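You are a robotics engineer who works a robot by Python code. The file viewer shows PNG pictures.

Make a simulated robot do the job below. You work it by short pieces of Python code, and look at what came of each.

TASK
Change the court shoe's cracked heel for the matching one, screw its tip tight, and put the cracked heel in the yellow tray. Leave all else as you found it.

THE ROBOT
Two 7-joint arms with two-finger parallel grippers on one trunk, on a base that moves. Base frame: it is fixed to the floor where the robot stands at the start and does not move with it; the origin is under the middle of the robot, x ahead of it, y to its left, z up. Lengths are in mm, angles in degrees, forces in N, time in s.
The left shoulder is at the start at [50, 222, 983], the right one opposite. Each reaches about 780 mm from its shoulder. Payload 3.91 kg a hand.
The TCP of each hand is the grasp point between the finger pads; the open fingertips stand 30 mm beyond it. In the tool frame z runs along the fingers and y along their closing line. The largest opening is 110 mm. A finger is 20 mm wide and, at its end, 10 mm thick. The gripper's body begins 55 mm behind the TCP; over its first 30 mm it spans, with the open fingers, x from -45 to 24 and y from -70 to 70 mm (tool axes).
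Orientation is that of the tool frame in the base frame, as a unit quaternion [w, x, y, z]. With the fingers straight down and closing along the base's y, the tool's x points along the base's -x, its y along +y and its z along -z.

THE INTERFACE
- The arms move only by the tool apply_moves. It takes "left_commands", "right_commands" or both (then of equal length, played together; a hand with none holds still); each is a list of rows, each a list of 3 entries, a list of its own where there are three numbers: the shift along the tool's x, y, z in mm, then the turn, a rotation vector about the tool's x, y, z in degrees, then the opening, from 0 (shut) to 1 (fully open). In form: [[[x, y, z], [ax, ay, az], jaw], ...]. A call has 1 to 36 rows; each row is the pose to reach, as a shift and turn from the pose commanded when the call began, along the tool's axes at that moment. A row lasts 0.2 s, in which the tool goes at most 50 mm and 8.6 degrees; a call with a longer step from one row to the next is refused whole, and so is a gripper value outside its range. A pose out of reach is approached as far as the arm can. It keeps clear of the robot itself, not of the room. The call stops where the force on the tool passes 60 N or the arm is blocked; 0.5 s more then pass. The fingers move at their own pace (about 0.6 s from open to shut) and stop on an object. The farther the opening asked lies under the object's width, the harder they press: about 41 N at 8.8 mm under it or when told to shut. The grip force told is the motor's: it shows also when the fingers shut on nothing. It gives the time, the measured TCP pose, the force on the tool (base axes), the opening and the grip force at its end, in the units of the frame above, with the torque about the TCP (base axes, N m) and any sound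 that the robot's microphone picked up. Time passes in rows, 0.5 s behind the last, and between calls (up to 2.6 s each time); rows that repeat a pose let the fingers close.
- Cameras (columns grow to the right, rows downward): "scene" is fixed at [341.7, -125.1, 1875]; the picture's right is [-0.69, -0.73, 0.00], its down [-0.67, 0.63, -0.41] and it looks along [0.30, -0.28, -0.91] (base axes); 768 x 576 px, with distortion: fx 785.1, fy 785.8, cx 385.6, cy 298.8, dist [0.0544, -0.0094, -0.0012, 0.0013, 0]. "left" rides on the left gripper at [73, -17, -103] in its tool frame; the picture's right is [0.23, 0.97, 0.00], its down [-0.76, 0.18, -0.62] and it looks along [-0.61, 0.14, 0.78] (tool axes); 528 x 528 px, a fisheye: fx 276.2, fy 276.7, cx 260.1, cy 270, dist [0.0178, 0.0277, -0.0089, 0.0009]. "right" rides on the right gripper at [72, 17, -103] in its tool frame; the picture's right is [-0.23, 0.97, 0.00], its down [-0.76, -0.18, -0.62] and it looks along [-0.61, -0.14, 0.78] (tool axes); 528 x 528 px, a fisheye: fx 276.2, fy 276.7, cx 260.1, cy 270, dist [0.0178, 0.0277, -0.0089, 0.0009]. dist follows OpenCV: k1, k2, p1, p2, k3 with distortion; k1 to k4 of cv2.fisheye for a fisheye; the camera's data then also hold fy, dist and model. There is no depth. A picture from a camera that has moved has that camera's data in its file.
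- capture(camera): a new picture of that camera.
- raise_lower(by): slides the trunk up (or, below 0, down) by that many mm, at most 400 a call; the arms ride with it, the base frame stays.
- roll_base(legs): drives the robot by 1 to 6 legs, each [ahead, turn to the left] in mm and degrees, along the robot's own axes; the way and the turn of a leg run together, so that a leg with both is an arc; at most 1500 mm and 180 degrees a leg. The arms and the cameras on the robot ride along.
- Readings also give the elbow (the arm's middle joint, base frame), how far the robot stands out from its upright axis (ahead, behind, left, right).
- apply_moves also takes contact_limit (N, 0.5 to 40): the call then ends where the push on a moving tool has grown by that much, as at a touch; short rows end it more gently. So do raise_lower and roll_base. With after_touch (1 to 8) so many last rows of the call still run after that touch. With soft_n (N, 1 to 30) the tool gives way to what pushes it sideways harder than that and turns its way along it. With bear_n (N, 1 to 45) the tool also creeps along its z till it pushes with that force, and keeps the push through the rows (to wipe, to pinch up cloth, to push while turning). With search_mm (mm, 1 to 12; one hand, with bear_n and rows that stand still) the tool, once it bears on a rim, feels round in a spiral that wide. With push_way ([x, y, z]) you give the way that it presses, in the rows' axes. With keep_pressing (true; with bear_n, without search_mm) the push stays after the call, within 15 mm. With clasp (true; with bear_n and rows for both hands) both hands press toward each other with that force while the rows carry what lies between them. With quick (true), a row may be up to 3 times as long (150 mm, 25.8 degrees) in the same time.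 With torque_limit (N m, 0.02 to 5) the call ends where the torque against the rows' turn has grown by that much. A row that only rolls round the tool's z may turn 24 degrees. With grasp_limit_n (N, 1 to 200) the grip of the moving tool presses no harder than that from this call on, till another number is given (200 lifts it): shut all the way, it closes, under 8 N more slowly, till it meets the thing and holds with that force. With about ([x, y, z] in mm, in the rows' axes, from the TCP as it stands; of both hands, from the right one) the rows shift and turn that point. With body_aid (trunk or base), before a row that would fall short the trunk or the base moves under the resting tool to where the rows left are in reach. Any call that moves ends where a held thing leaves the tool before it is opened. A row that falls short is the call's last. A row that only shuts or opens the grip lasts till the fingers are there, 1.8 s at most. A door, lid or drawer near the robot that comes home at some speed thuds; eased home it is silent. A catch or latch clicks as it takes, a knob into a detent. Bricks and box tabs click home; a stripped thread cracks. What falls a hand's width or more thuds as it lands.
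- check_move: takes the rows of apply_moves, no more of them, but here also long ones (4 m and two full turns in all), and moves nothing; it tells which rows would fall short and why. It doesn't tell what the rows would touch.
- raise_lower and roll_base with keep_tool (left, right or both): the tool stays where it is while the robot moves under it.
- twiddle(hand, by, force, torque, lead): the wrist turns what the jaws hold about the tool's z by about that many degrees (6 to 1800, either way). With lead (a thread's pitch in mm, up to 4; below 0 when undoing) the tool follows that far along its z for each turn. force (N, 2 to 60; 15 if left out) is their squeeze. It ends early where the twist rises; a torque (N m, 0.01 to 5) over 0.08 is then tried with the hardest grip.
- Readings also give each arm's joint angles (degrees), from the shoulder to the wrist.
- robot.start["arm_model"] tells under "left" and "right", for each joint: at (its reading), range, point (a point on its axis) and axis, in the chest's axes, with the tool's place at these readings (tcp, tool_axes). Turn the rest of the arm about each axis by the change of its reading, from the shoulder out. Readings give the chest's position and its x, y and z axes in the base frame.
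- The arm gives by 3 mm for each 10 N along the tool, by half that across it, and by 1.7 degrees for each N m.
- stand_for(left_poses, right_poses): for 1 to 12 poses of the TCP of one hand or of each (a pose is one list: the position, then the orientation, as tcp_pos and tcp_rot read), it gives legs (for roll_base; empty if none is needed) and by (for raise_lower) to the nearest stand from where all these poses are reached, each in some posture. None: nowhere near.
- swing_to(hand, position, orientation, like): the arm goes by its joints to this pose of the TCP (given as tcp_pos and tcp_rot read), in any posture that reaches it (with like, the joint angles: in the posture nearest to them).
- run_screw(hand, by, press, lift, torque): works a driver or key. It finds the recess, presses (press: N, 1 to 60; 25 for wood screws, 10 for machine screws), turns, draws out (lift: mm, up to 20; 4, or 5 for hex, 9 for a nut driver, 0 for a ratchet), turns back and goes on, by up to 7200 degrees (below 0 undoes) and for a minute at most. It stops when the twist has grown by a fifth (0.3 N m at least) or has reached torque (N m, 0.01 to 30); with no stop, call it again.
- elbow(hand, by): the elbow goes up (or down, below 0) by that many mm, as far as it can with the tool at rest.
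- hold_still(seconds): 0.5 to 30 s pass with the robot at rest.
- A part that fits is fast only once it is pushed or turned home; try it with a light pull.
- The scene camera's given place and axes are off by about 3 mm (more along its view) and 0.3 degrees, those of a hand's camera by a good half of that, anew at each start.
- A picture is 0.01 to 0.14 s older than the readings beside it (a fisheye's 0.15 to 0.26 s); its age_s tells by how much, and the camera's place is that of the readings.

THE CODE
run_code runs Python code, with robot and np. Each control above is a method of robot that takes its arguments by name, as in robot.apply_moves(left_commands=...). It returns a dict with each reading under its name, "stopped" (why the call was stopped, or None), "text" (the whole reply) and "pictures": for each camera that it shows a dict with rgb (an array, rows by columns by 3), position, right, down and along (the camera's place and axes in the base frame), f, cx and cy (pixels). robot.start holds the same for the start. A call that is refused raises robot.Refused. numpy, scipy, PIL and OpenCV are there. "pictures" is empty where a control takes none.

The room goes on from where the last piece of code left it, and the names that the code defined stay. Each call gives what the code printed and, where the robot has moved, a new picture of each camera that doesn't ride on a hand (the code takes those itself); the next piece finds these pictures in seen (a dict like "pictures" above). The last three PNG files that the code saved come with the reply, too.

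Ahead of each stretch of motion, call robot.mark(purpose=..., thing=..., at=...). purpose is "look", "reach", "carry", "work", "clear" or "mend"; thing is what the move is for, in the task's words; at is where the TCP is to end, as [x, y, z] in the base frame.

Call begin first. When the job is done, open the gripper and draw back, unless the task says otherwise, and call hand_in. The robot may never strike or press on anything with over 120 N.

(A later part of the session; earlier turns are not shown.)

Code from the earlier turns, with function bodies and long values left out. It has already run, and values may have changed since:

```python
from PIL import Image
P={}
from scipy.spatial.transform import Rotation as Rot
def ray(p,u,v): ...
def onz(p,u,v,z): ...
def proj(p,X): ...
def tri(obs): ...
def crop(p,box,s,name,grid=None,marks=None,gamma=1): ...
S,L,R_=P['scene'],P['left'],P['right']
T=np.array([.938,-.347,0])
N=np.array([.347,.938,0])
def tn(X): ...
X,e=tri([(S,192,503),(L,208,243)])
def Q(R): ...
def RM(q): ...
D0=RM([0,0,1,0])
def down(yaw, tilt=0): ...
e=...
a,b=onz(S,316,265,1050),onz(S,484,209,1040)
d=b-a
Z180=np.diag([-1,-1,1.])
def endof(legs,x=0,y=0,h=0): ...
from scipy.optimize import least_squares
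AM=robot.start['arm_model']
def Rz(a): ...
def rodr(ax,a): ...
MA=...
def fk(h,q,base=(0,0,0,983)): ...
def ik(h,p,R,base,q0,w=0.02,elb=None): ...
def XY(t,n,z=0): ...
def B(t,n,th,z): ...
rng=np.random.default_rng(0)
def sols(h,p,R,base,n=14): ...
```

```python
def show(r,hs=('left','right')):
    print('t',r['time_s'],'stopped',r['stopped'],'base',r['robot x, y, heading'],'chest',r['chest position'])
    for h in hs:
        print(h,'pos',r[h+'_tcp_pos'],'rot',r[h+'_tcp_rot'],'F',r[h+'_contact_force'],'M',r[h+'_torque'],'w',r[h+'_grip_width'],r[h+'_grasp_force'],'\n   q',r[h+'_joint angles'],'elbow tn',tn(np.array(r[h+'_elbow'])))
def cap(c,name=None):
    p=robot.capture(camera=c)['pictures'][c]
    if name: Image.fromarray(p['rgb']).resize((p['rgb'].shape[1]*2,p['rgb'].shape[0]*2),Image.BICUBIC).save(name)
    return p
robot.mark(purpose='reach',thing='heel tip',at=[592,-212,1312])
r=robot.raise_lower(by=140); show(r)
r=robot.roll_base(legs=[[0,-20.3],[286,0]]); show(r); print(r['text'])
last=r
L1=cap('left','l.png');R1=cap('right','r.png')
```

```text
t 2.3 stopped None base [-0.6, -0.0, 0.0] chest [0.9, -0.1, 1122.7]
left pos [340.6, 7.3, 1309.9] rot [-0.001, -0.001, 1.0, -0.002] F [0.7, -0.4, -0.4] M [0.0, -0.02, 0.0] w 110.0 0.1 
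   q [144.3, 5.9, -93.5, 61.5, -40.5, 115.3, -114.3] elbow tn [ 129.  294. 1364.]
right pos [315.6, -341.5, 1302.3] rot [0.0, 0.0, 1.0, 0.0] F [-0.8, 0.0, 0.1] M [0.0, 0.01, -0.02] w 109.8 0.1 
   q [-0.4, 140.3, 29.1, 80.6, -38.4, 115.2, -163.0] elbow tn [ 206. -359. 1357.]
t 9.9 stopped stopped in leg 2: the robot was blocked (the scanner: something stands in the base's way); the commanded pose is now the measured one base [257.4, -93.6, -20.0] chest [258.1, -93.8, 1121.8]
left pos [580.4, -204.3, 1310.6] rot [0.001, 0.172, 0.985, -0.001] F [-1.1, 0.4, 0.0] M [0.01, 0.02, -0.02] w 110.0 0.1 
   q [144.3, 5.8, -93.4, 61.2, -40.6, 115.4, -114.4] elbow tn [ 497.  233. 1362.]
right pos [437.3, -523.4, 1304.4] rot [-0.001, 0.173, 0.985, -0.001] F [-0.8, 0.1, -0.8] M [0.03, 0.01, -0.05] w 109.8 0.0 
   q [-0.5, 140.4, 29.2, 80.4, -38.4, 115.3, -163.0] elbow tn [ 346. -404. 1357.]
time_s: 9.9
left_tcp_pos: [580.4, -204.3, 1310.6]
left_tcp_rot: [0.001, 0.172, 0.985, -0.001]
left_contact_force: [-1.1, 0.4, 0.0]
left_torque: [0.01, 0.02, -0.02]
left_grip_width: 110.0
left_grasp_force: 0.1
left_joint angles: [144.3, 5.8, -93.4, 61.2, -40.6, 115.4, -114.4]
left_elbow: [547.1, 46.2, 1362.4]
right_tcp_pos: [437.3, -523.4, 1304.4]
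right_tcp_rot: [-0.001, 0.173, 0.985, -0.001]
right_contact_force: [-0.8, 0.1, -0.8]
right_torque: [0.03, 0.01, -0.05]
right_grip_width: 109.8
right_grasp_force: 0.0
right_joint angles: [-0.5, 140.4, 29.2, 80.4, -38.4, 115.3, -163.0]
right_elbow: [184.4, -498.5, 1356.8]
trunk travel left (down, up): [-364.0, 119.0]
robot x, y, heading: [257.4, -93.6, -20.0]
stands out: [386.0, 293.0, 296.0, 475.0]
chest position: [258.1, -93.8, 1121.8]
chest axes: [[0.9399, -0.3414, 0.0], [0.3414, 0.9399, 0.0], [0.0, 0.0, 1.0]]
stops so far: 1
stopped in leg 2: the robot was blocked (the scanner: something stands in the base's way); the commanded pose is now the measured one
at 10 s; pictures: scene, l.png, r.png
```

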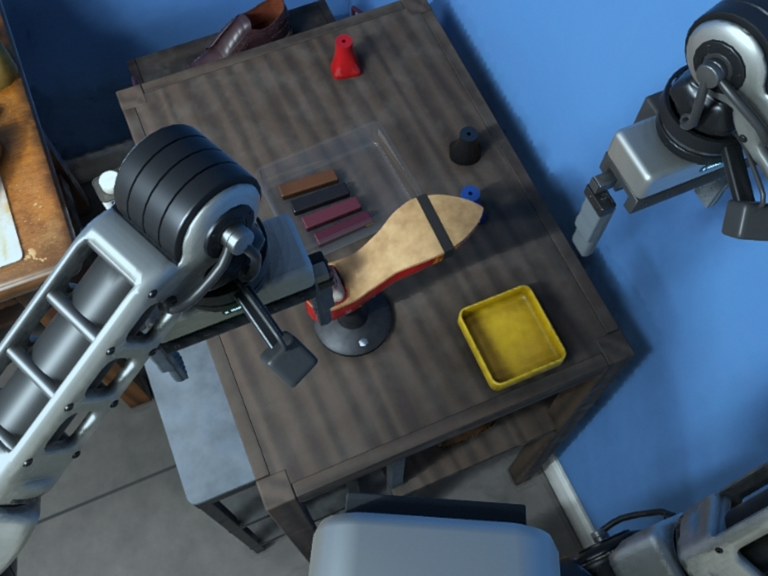

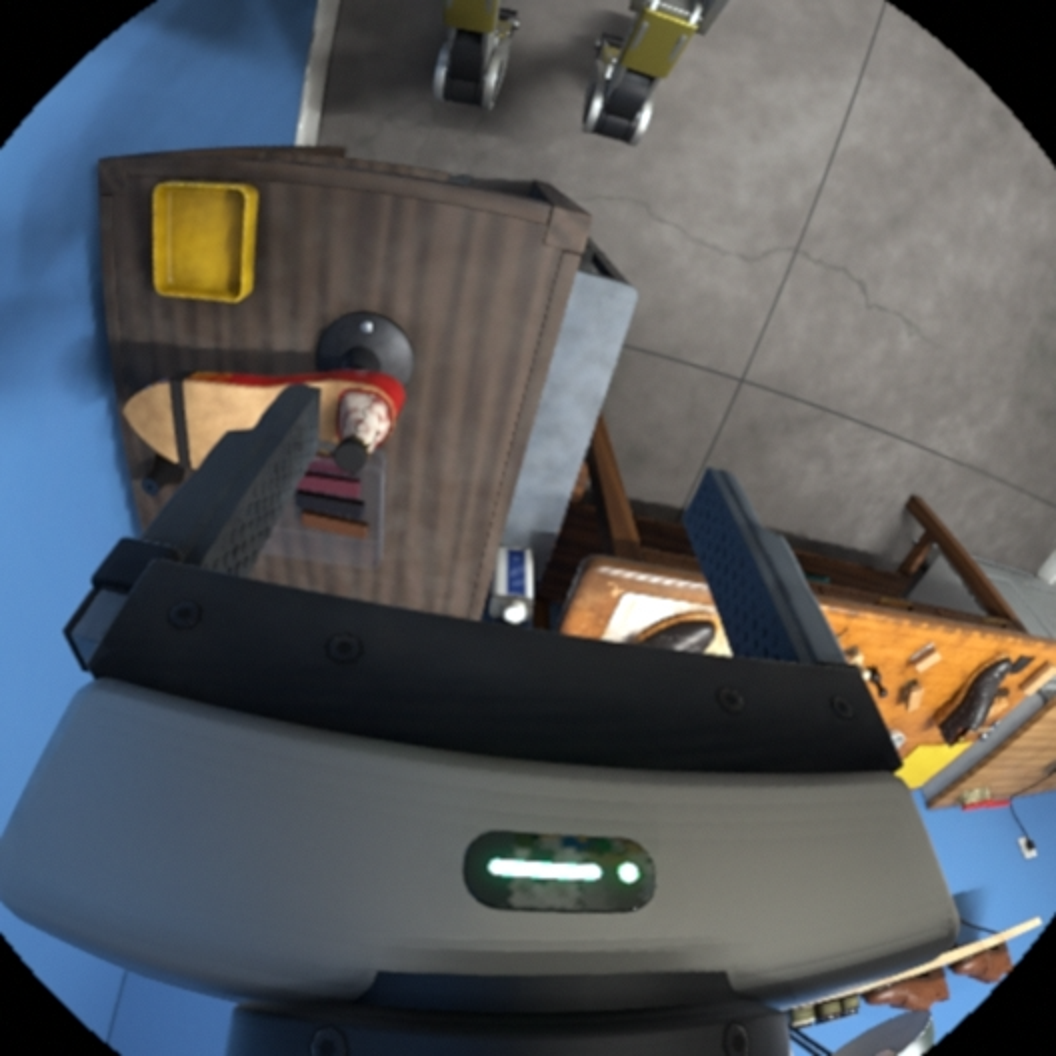

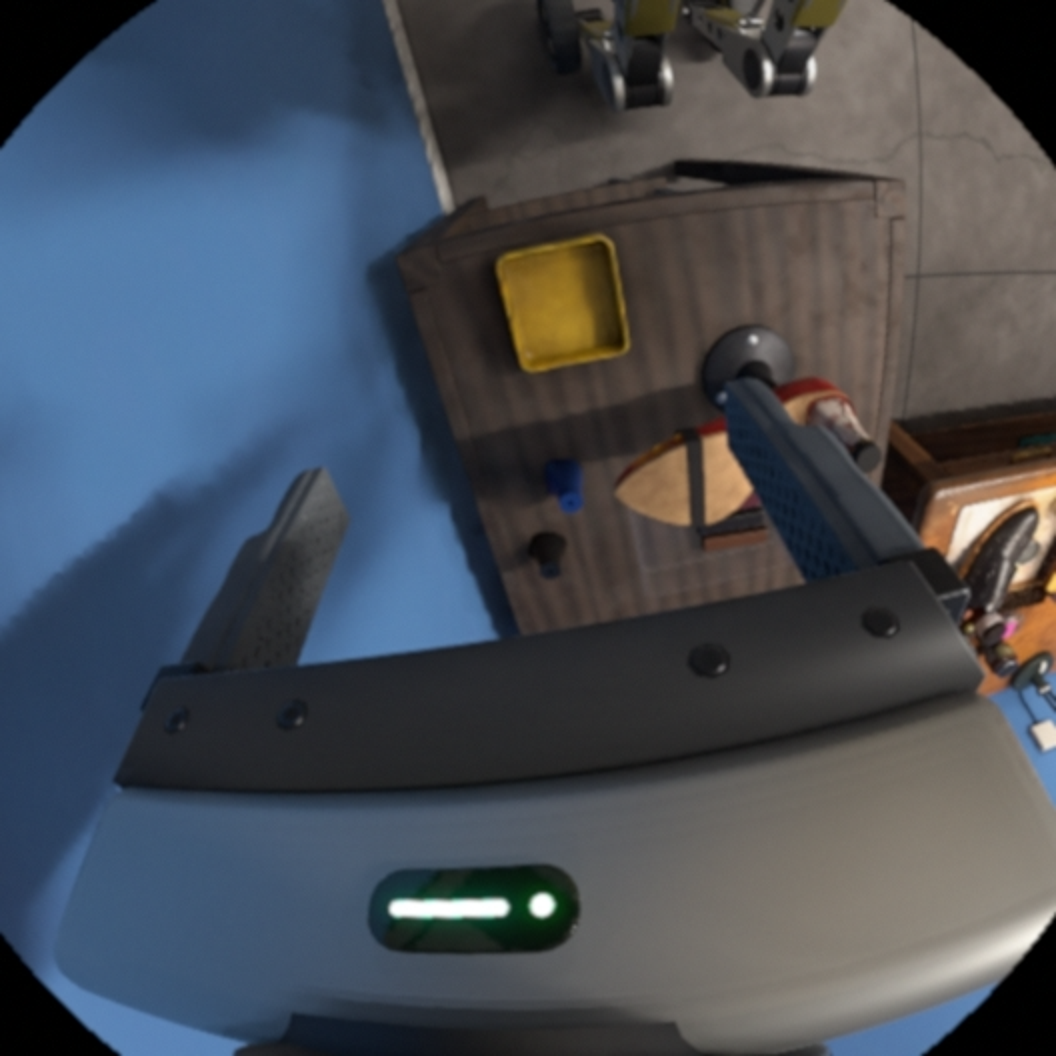

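```python
crop(L1,(55,140,215,260),7,'a.png',10,gamma=.7)
crop(R1,(295,155,455,275),7,'b.png',10,gamma=.7)
crop(S,(380,110,520,280),7,'c.png',10,gamma=.8)
```

```text
at 10 s; pictures: a.png, b.png, c.png
```

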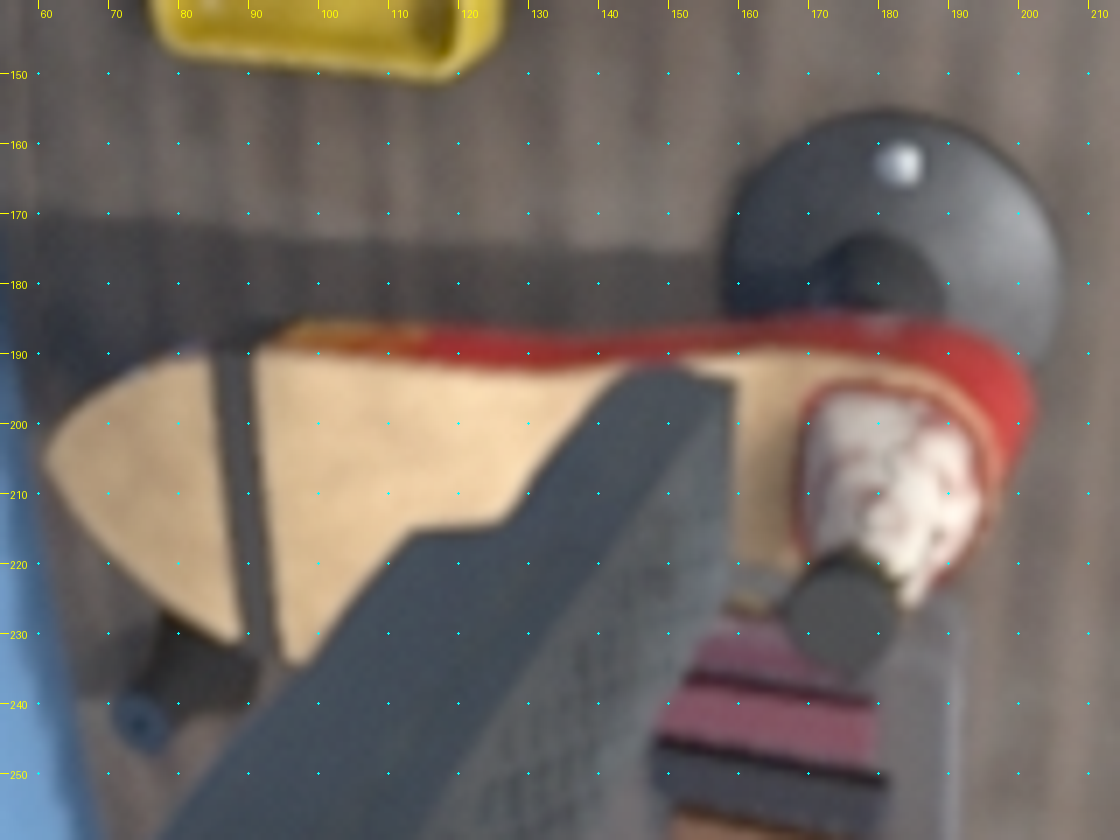

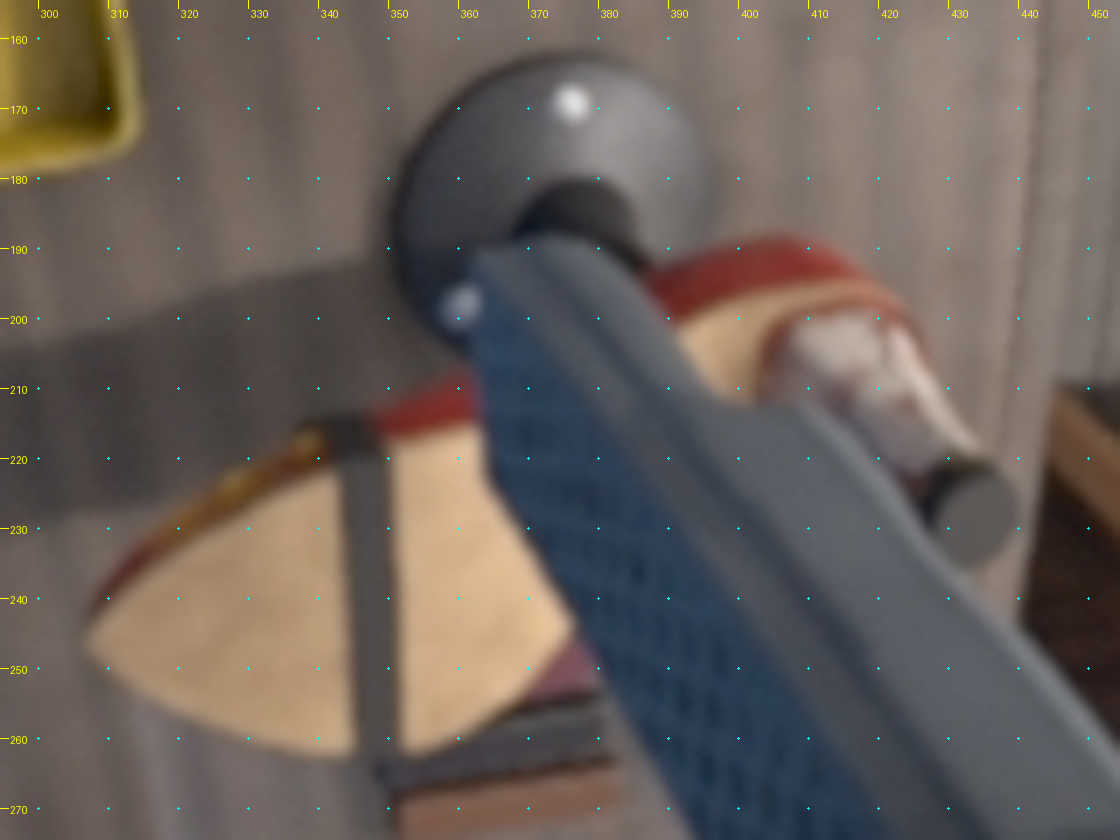

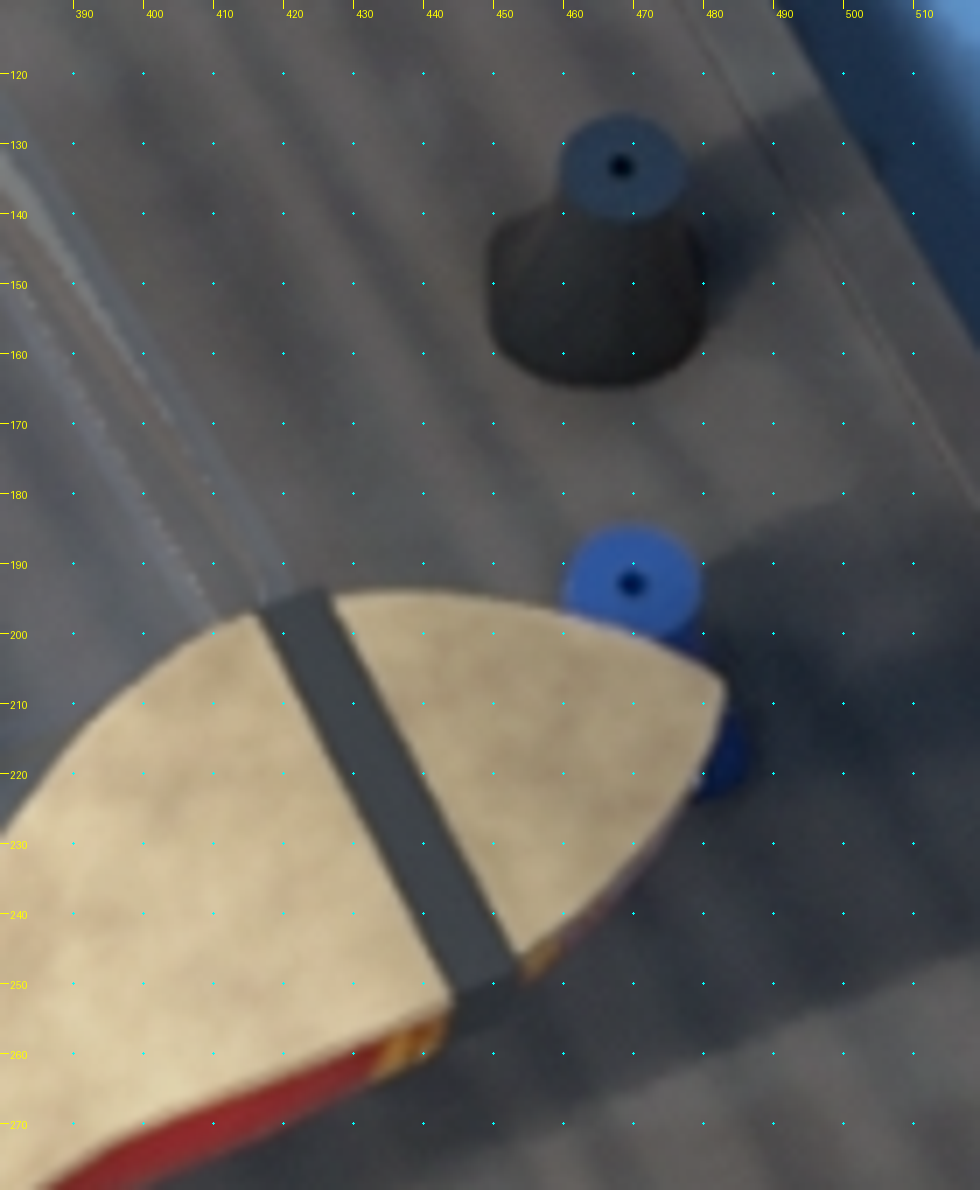

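```python
for n,o in dict(tip=[(S,316.2,263.8),(L1,174.6,228.2),(R1,433.7,228.8)],tipLR=[(L1,174.6,228.2),(R1,433.7,228.8)],toe=[(S,483,207),(L1,60.5,205),(R1,307,246.5)],
 strap=[(S,453.5,246),(L1,84.5,190.3),(R1,343,222)],strapfar=[(S,427,195),(L1,89.5,231),(R1,345.5,262)],bolt=[(S,362.7,341.7),(L1,183,163),(R1,376,169.3)],black=[(S,468.3,133.3),(L1,74.6,243),(R1,274.5,285)],blue=[(S,469.7,193),(R1,285,251)],
 seatc=[(S,346,297),(L1,170.5,195.5),(R1,403.5,205)],tc=[(S,633,355),(L1,49,80),(R1,198,129)],tl=[(L1,295,106.5),(R1,452,90)],
 tray1=[(S,496,388),(L1,128,93),(R1,304,119)],tray2=[(S,460,316),(L1,119,150),(R1,313,174)],tray3=[(S,527,287),(L1,78,145),(R1,262,184)],tray4=[(S,565,356),(L1,78,92),(R1,249,130)]).items():
    X,e=tri(o);print(n,X,tn(X),e)
print('wall',[tn(onz(R1,u,v,0)) for u,v in [(226,100),(200,0)]],[tn(onz(R1,u,v,100)) for u,v in [(219,100),(191,0)]])
```

```text
tip [ 694.6 -347.5 1055.1] [ 772.  -85. 1055.] [1.0, 0.9, 0.1]
tipLR [ 693.6 -348.  1055.9] [ 771.  -86. 1056.] [0.0, 0.0]
toe [ 620.4 -551.6 1040.7] [ 773. -302. 1041.] [1.2, 0.3, 0.9]
strap [ 604.6 -482.6 1049.3] [ 735. -243. 1049.] [0.8, 0.2, 0.7]
strapfar [ 676.4 -508.5 1049.6] [ 811. -242. 1050.] [1.1, 0.7, 1.3]
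bolt [ 642.5 -366.7  868.9] [ 730. -121.  869.] [1.8, 1.8, 0.4]
black [ 768.1 -695.7  905.3] [ 962. -386.  905.] [1.4, 0.0, 1.4]
blue [ 695.8 -624.7  903.3] [ 869. -345.  903.] [1.6, 1.6]
seatc [ 667.5 -366.   986.3] [ 753. -112.  986.] [4.5, 1.9, 4.7]
tc [ 382.1 -634.2  845.3] [ 578. -462.  845.] [5.1, 3.7, 1.5]
tl [ 561.  -134.1  860.2] [573.  69. 860.] [0.3, 0.3]
tray1 [ 476.  -450.8  861.9] [ 603. -258.  862.] [3.3, 1.2, 2.8]
tray2 [ 579.5 -489.4  881.4] [ 713. -258.  881.] [6.2, 5.2, 1.1]
tray3 [ 545.  -587.9  878.2] [ 715. -362.  878.] [3.6, 2.6, 1.1]
tray4 [ 439.7 -548.8  877.4] [ 603. -362.  877.] [2.1, 1.7, 0.4]
wall [array([ 569., -501.,    0.]), array([  62., -493.,    0.])] [array([ 557., -518.,  100.]), array([  82., -517.,  100.])]
at 10 s; pictures: none, as the robot has not moved
```

```python
from scipy.spatial.transform import Slerp
from scipy.interpolate import PchipInterpolator
def pose(h,r=None):
    r=r or last
    return np.array(r[h+'_tcp_pos'],float),RM(r[h+'_tcp_rot'])
def path(h,wps,step=35,astep=7,ease=True,n=None,j0=None):
    # wps: list of (pos,R,jaw); smooth path through them, as rows
    p0,R0=pose(h); j0=last[h+'_grip_width']/110 if j0 is None else j0
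    Ps=[p0]+[np.array(w[0],float) for w in wps];Rs=[R0]+[w[1] for w in wps];Js=[min(1,max(0,j0))]+[w[2] for w in wps]
    c=[0]
    for i in range(1,len(Ps)):
        c.append(c[-1]+max(np.linalg.norm(Ps[i]-Ps[i-1])/step,np.degrees(Rot.from_matrix(Rs[i]@Rs[i-1].T).magnitude())/astep,0.05))
    c=np.array(c);sl=Slerp(c,Rot.from_matrix(Rs));pi=PchipInterpolator(c,np.array(Ps))
    n=n or max(1,int(np.ceil(c[-1]))+(1 if ease and c[-1]>1.5 else 0))
    w=np.ones(n)
    if ease and n>2: w[0]=w[-1]=.5
    s=np.minimum(np.cumsum(w)/w.sum()*c[-1],c[-1]);rows=[]
    for x in s:
        rows.append([(R0.T@(pi(x)-p0)).round(2).tolist(),Rot.from_matrix(R0.T@sl(x).as_matrix()).as_rotvec(degrees=True).round(2).tolist(),float(np.interp(x,c,Js))])
    return rows
def go(h,wps,kw={},check=True,**k):
    global last
    rows=path(h,wps,**k)
    last=robot.apply_moves(**{h+'_commands':rows},**kw);show(last,(h,))
    ex=[l for l in last['text'].split('\n') if not l.startswith(('left_','right_','time_s','trunk travel','robot x','stands out','chest '))]
    if ex: print(ex)
    return last
def chk(h,wps,**k):
    print(robot.check_move(**{h+'_commands':path(h,wps,**k)})['text'])
TIP=np.array([694,-347.7,1055.5])
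chk('left',[(TIP+[0,0,60],down(-20),.5),(TIP+[0,0,22],down(-20),.5)])
robot.mark(purpose='reach',thing='heel tip',at=(TIP+[0,0,60]).tolist())
go('left',[(TIP+[0,0,60],down(-20),.5)])
L2=cap('left','l.png');R2=cap('right')
crop(L2,(180,130,340,310),6,'a.png',10,gamma=.7,marks=proj(L2,[TIP]))
```

```text
left hand would fall short: row 6 (row 6: the arm would meet the robot's body; short by 16.0 mm and 0.0 degrees; another posture of the arm reaches the last pose; with body_aid the robot looks for a place from which the rows are in reach)
t 12.1 stopped None base [257.4, -93.6, -20.0] chest [258.1, -93.9, 1122.0]
left pos [692.7, -348.9, 1114.0] rot [-0.002, 0.174, 0.985, 0.002] F [0.4, -0.5, -0.6] M [-0.01, -0.04, -0.03] w 55.0 0.0 
   q [116.5, -19.1, -105.3, 29.1, -56.8, 101.0, -132.1] elbow tn [ 570.  113. 1241.]
["left joints allow a turn about the tool's z of: [40.0, -220.0]", 'stops so far: 1']
at 12 s; pictures: scene, l.png, a.png
```

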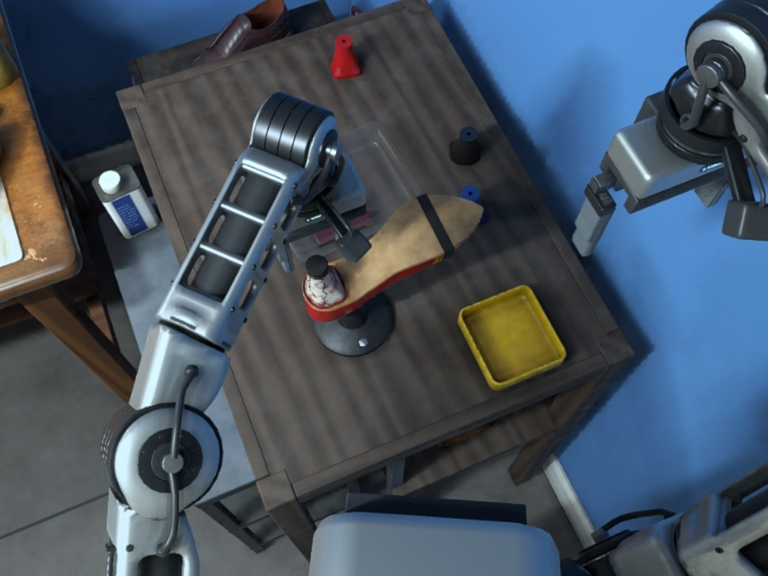

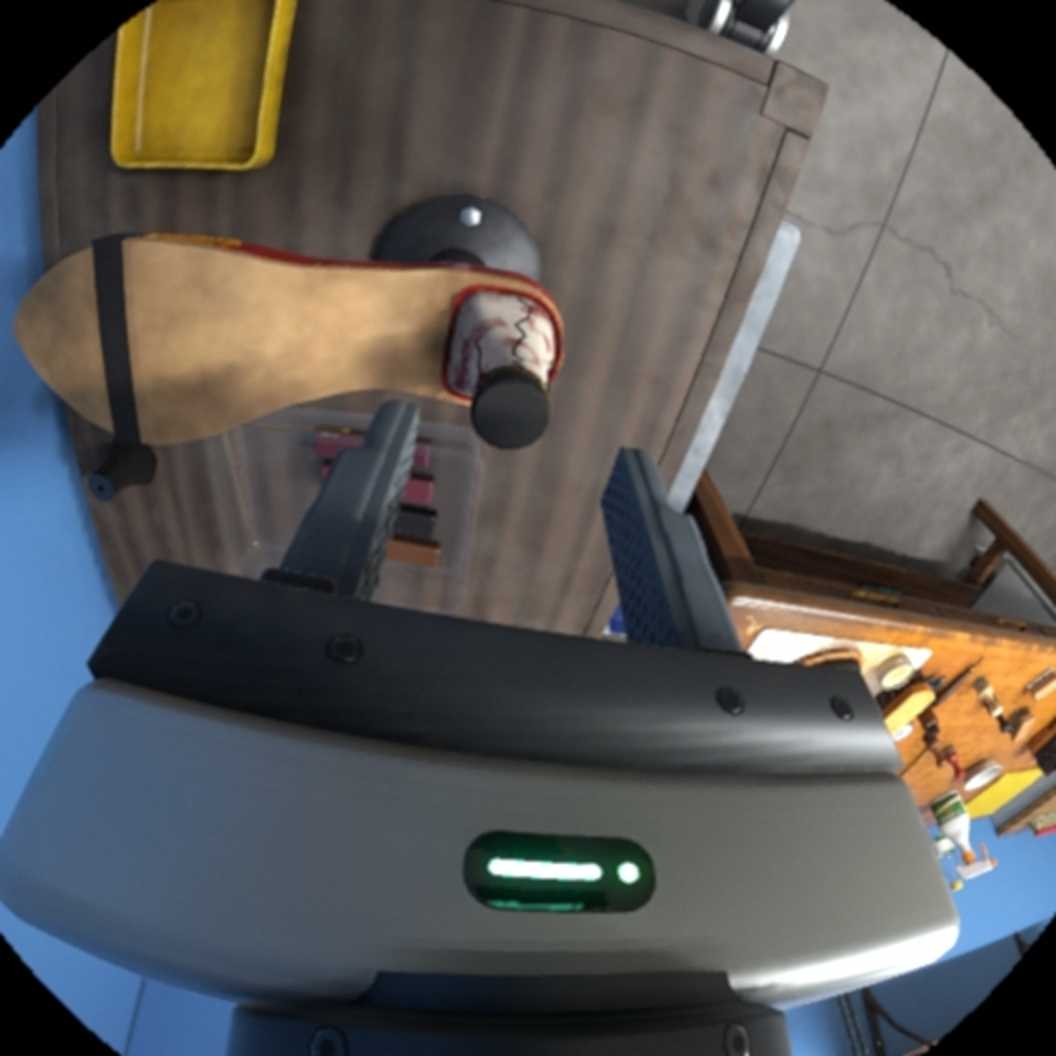

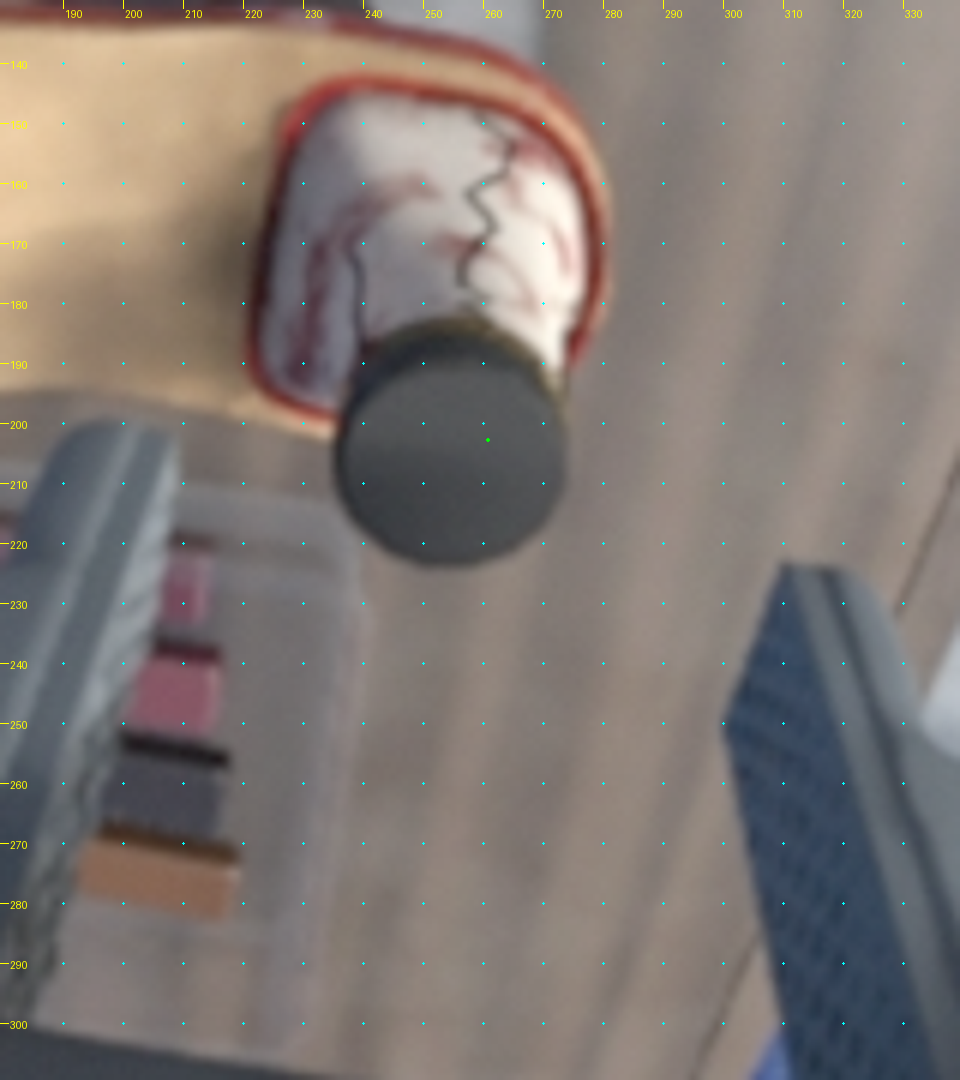

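```python
r=robot.capture(camera='left');L3=r['pictures']['left'];print(r['text'])
print({k:v for k,v in L3.items() if k!='rgb'});print(L2['position'],L2['along'])
p,R=pose('left');print('cam in tool',R.T@(L3['position']-p),R.T@L3['along'],R.T@L3['right'])
w=55/2
F=[p+R@np.array([sx*10,sy*w,30]) for sx in(-1,1) for sy in(-1,1)]
print(proj(L3,F))
crop(L3,(170,130,350,310),6,'a.png',10,gamma=.7,marks=np.vstack([proj(L3,[TIP]),proj(L3,F)]))
print(tri([(L3,254.8,206.3),(L1,174.6,228.2),(R1,433.7,228.8),(S,316.2,263.8)]),onz(L3,254.8,206.3,1055.5))
print(tri([(L3,235,108),(L1,183,163),(R1,376,169.3)]),proj(L3,[[642.5,-366.7,868.9],[620.4,-551.6,1040.7],[768.1,-695.7,905.3],[604.6,-482.6,1049.3]]))
crop(L3,(0,80,260,260),4,'b.png',10,gamma=.7,marks=proj(L3,[[642.5,-366.7,868.9],[620.4,-551.6,1040.7],[768.1,-695.7,905.3],[604.6,-482.6,1049.3],[676.4,-508.5,1049.6]]))
chk('left',[(TIP+[0,0,22],down(-20),.4)])
```

```text
taken
{'position': array([ 620.9, -340. , 1217.6]), 'right': array([0.1189, 0.9929, 0.0036]), 'down': array([ 0.7792, -0.0955,  0.6195]), 'along': array([ 0.6154, -0.0709, -0.785 ]), 'f': 276.2, 'cx': 260.1, 'cy': 270.0, 'fy': 276.7, 'dist': array([ 0.0178,  0.0277, -0.0089,  0.0009]), 'model': 'fisheye', 'age_s': 0.229}
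[ 620.9 -340.  1217.6] [ 0.6154 -0.0709 -0.785 ]
cam in tool [  70.98316817  -15.90245955 -103.32430313] [-0.60607792  0.14169069  0.78266358] [2.28478777e-01 9.73548997e-01 6.15284820e-04]
[[207.05151098 228.20206171]
 [300.9746399  246.78977331]
 [211.97342261 195.96772231]
 [312.09940906 217.27604231]]
(array([ 695.3, -348.7, 1054.5]), [3.3, 0.8, 1.4, 1.9]) [ 695.94923281 -351.83645205 1055.5       ]
(array([ 644.8, -369.3,  866.8]), [4.0, 1.2, 3.3]) [[238.78413301 103.35177438]
 [  2.12665867 159.93734901]
 [ 49.70767908 241.96197457]
 [ 44.84205101 115.37731268]]
every row is in reach
at 12 s; pictures: scene, a.png, b.png
```

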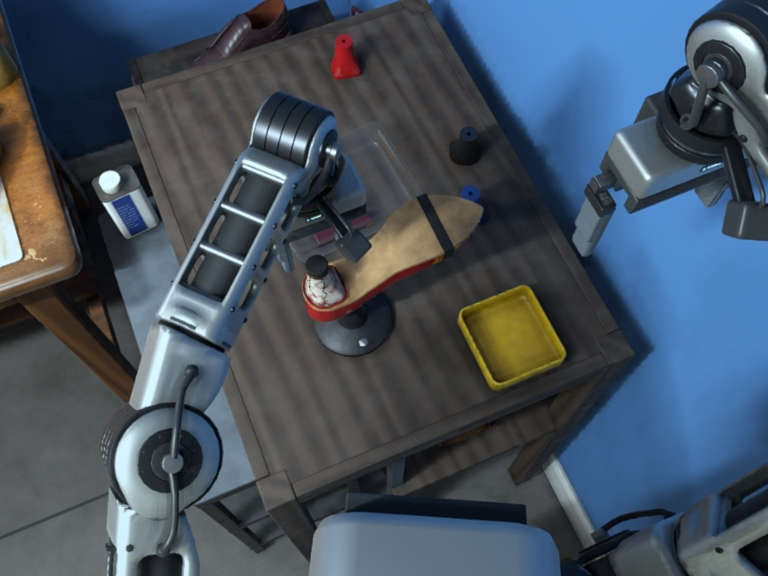

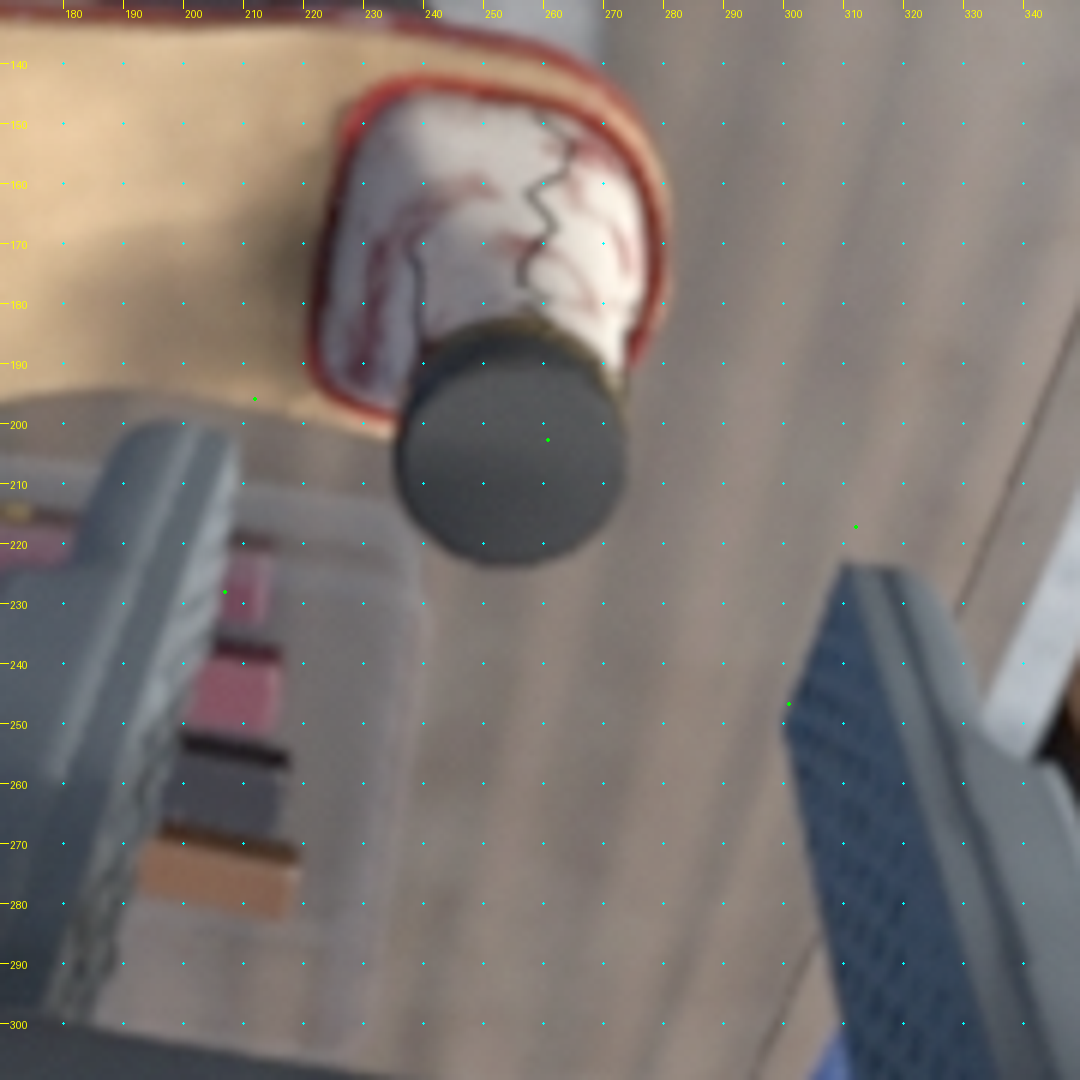

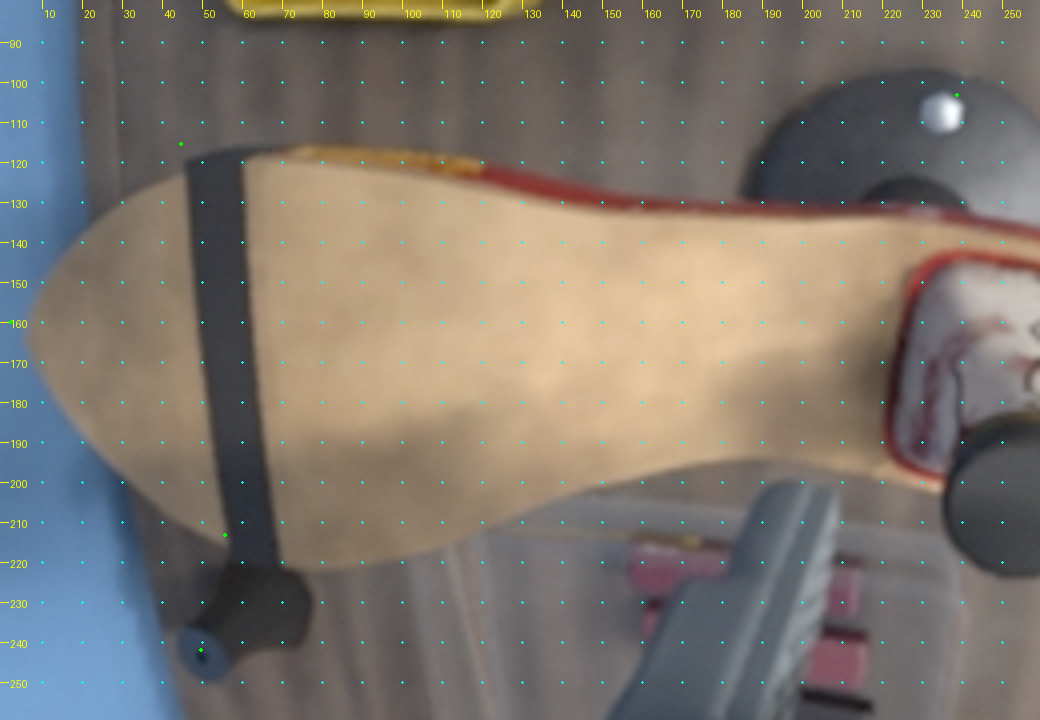

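```python
robot.mark(purpose='reach',thing='heel tip',at=[692.6,-349.8,1076])
go('left',[([692.6,-349.8,1076],down(-20),.34)],step=20)
L4=cap('left');R4=cap('right')
p,R=pose('left');print('cam in tool',R.T@(L4['position']-p))
crop(L4,(180,140,340,300),6,'a.png',10,gamma=.7)
crop(R4,(380,170,480,270),9,'b.png',10,gamma=.7)
crop(cap('scene'),(270,200,370,320),8,'c.png',10,gamma=.7)
```

```text
t 13.1 stopped None base [257.4, -93.6, -20.0] chest [258.1, -93.8, 1122.0]
left pos [693.6, -347.8, 1078.2] rot [0.001, 0.174, 0.985, -0.001] F [-0.1, -0.2, -0.8] M [0.02, 0.0, 0.0] w 36.7 0.1 
   q [114.4, -14.9, -106.0, 39.7, -58.2, 94.5, -127.4] elbow tn [ 585.  132. 1233.]
["left joints allow a turn about the tool's z of: [40.0, -240.0]", 'stops so far: 1']
cam in tool [  72.76945886  -18.59220782 -101.73886015]
at 13 s; pictures: scene, a.png, b.png, c.png
```

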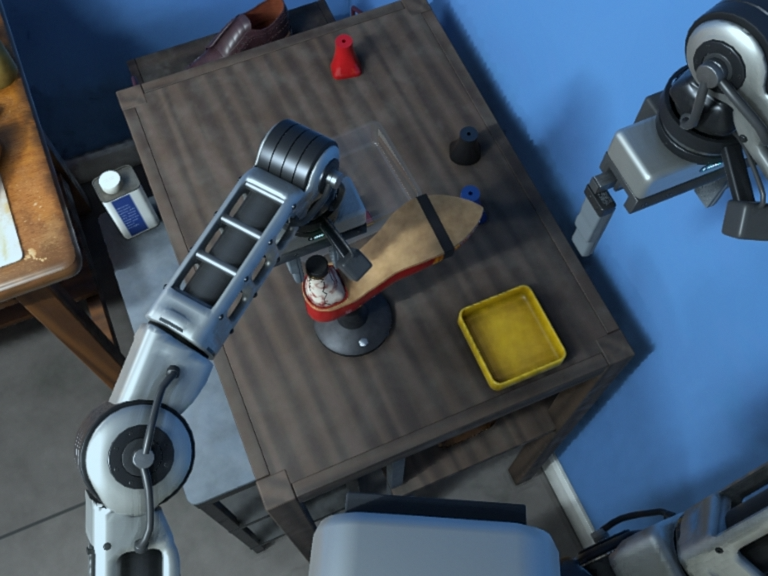

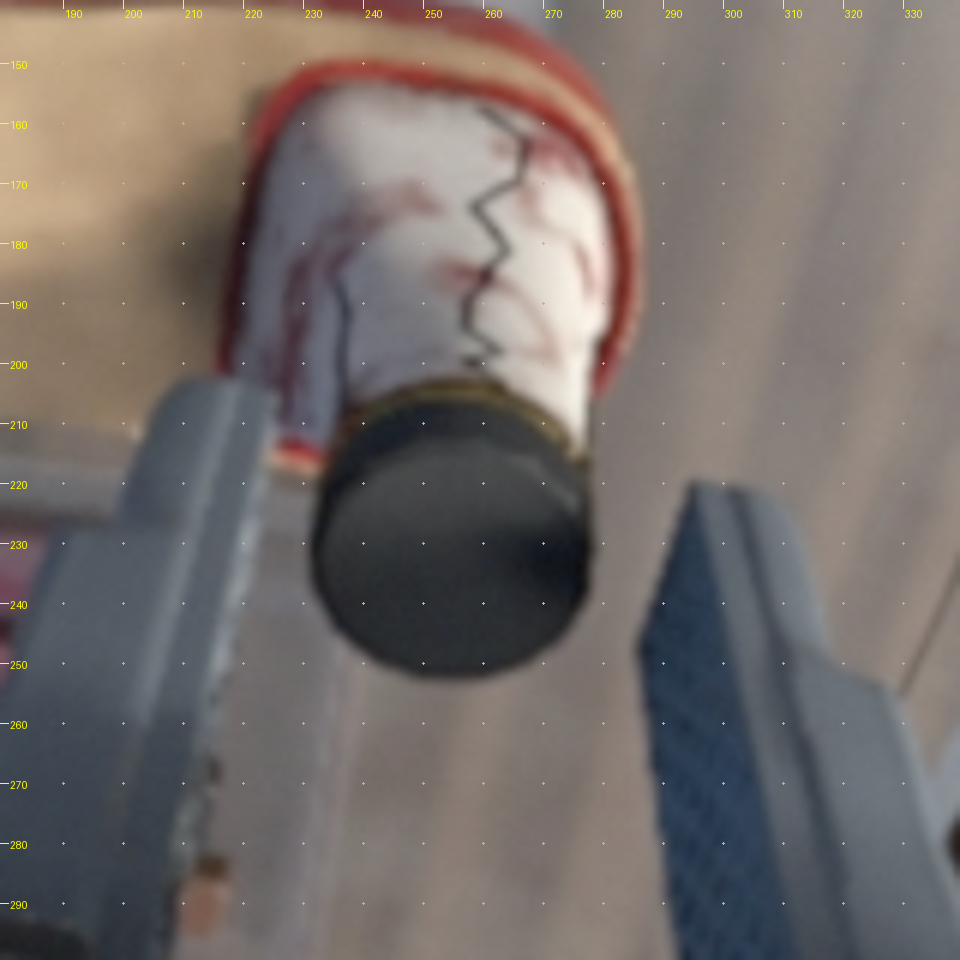

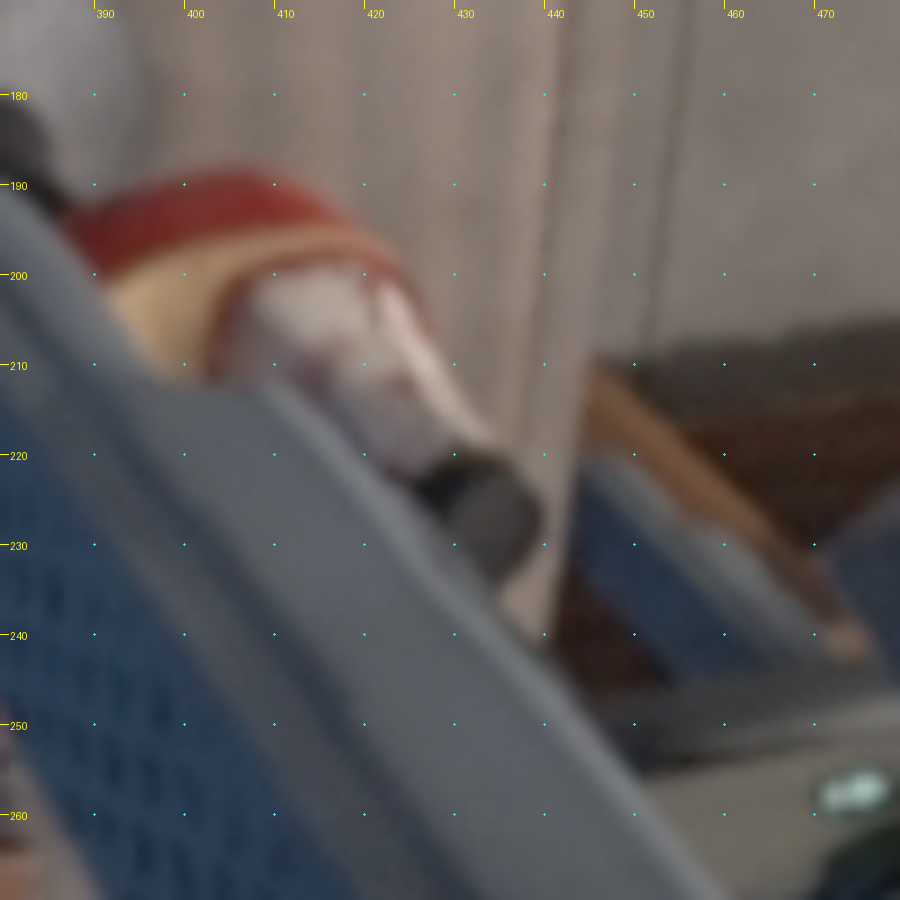

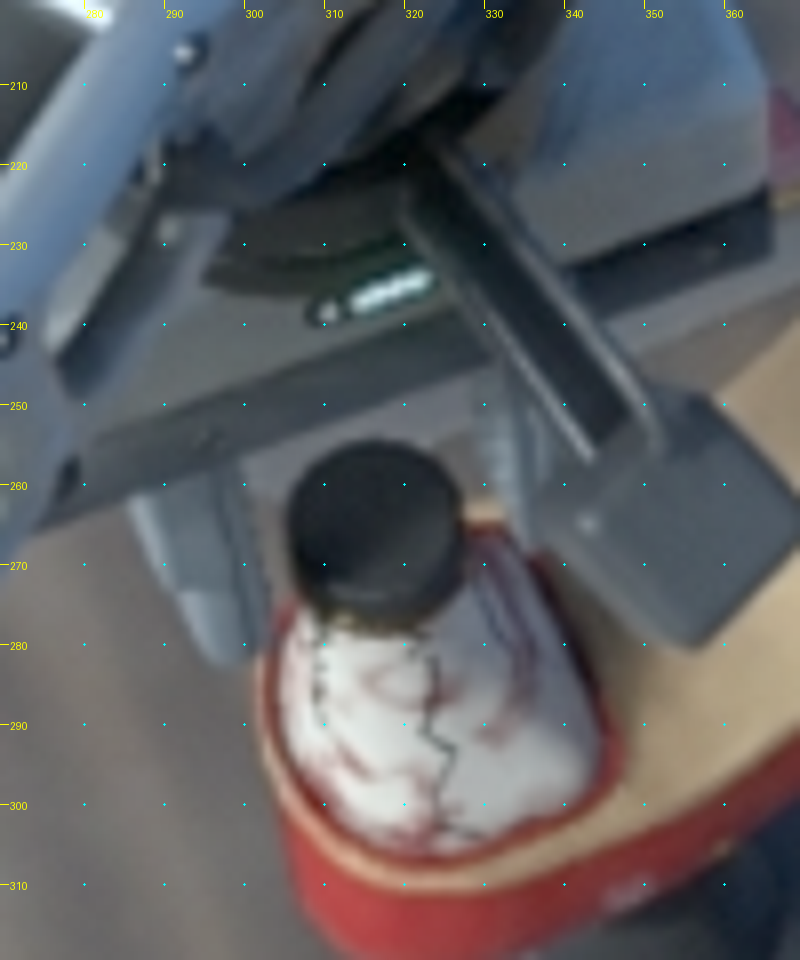

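```python
robot.mark(purpose='work',thing='heel tip',at=[693.6,-348.5,1080])
last=robot.twiddle(hand='left',by=-1080,force=20,torque=1.0,lead=-1.5);print(last['text'])
L5=cap('left','l.png');R5=cap('right')
crop(R5,(380,170,480,270),9,'b.png',10,gamma=.7)
crop(cap('scene'),(270,200,370,320),8,'c.png',10,gamma=.7)
```

```text
time_s: 74.0
left_tcp_pos: [696.1, -349.6, 1081.4]
left_tcp_rot: [-0.002, 0.94, 0.34, 0.007]
left_contact_force: [0.3, 0.6, 0.1]
left_mean force: [-0.07, -0.28, 0.11]
left_torque: [0.01, -0.02, -0.01]
left_grip_width: 41.5
left_grasp_force: 0.0
left_joint angles: [111.9, -15.5, -99.2, 37.5, -66.1, 97.9, 112.5]
left_elbow: [590.3, -83.8, 1224.5]
right_tcp_pos: [437.3, -523.4, 1304.4]
right_tcp_rot: [-0.001, 0.173, 0.985, -0.001]
right_contact_force: [0.5, -0.1, -0.5]
right_mean force: [-0.02, 0.04, 0.05]
right_torque: [-0.01, 0.03, 0.03]
right_grip_width: 109.8
right_grasp_force: 0.0
right_joint angles: [-0.5, 140.4, 29.2, 80.4, -38.4, 115.3, -163.0]
right_elbow: [183.1, -498.5, 1355.9]
trunk travel left (down, up): [-364.0, 119.0]
robot x, y, heading: [257.4, -93.6, -20.0]
stands out: [560.0, 293.0, 293.0, 475.0]
chest position: [258.1, -93.8, 1122.0]
chest axes: [[0.9399, -0.3414, 0.0], [0.3414, 0.9399, 0.0], [0.0, 0.0, 1.0]]
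stops so far: 1
fingers rolled: -960.0
strokes: 7
at 74 s; pictures: scene, l.png, b.png, c.png
```

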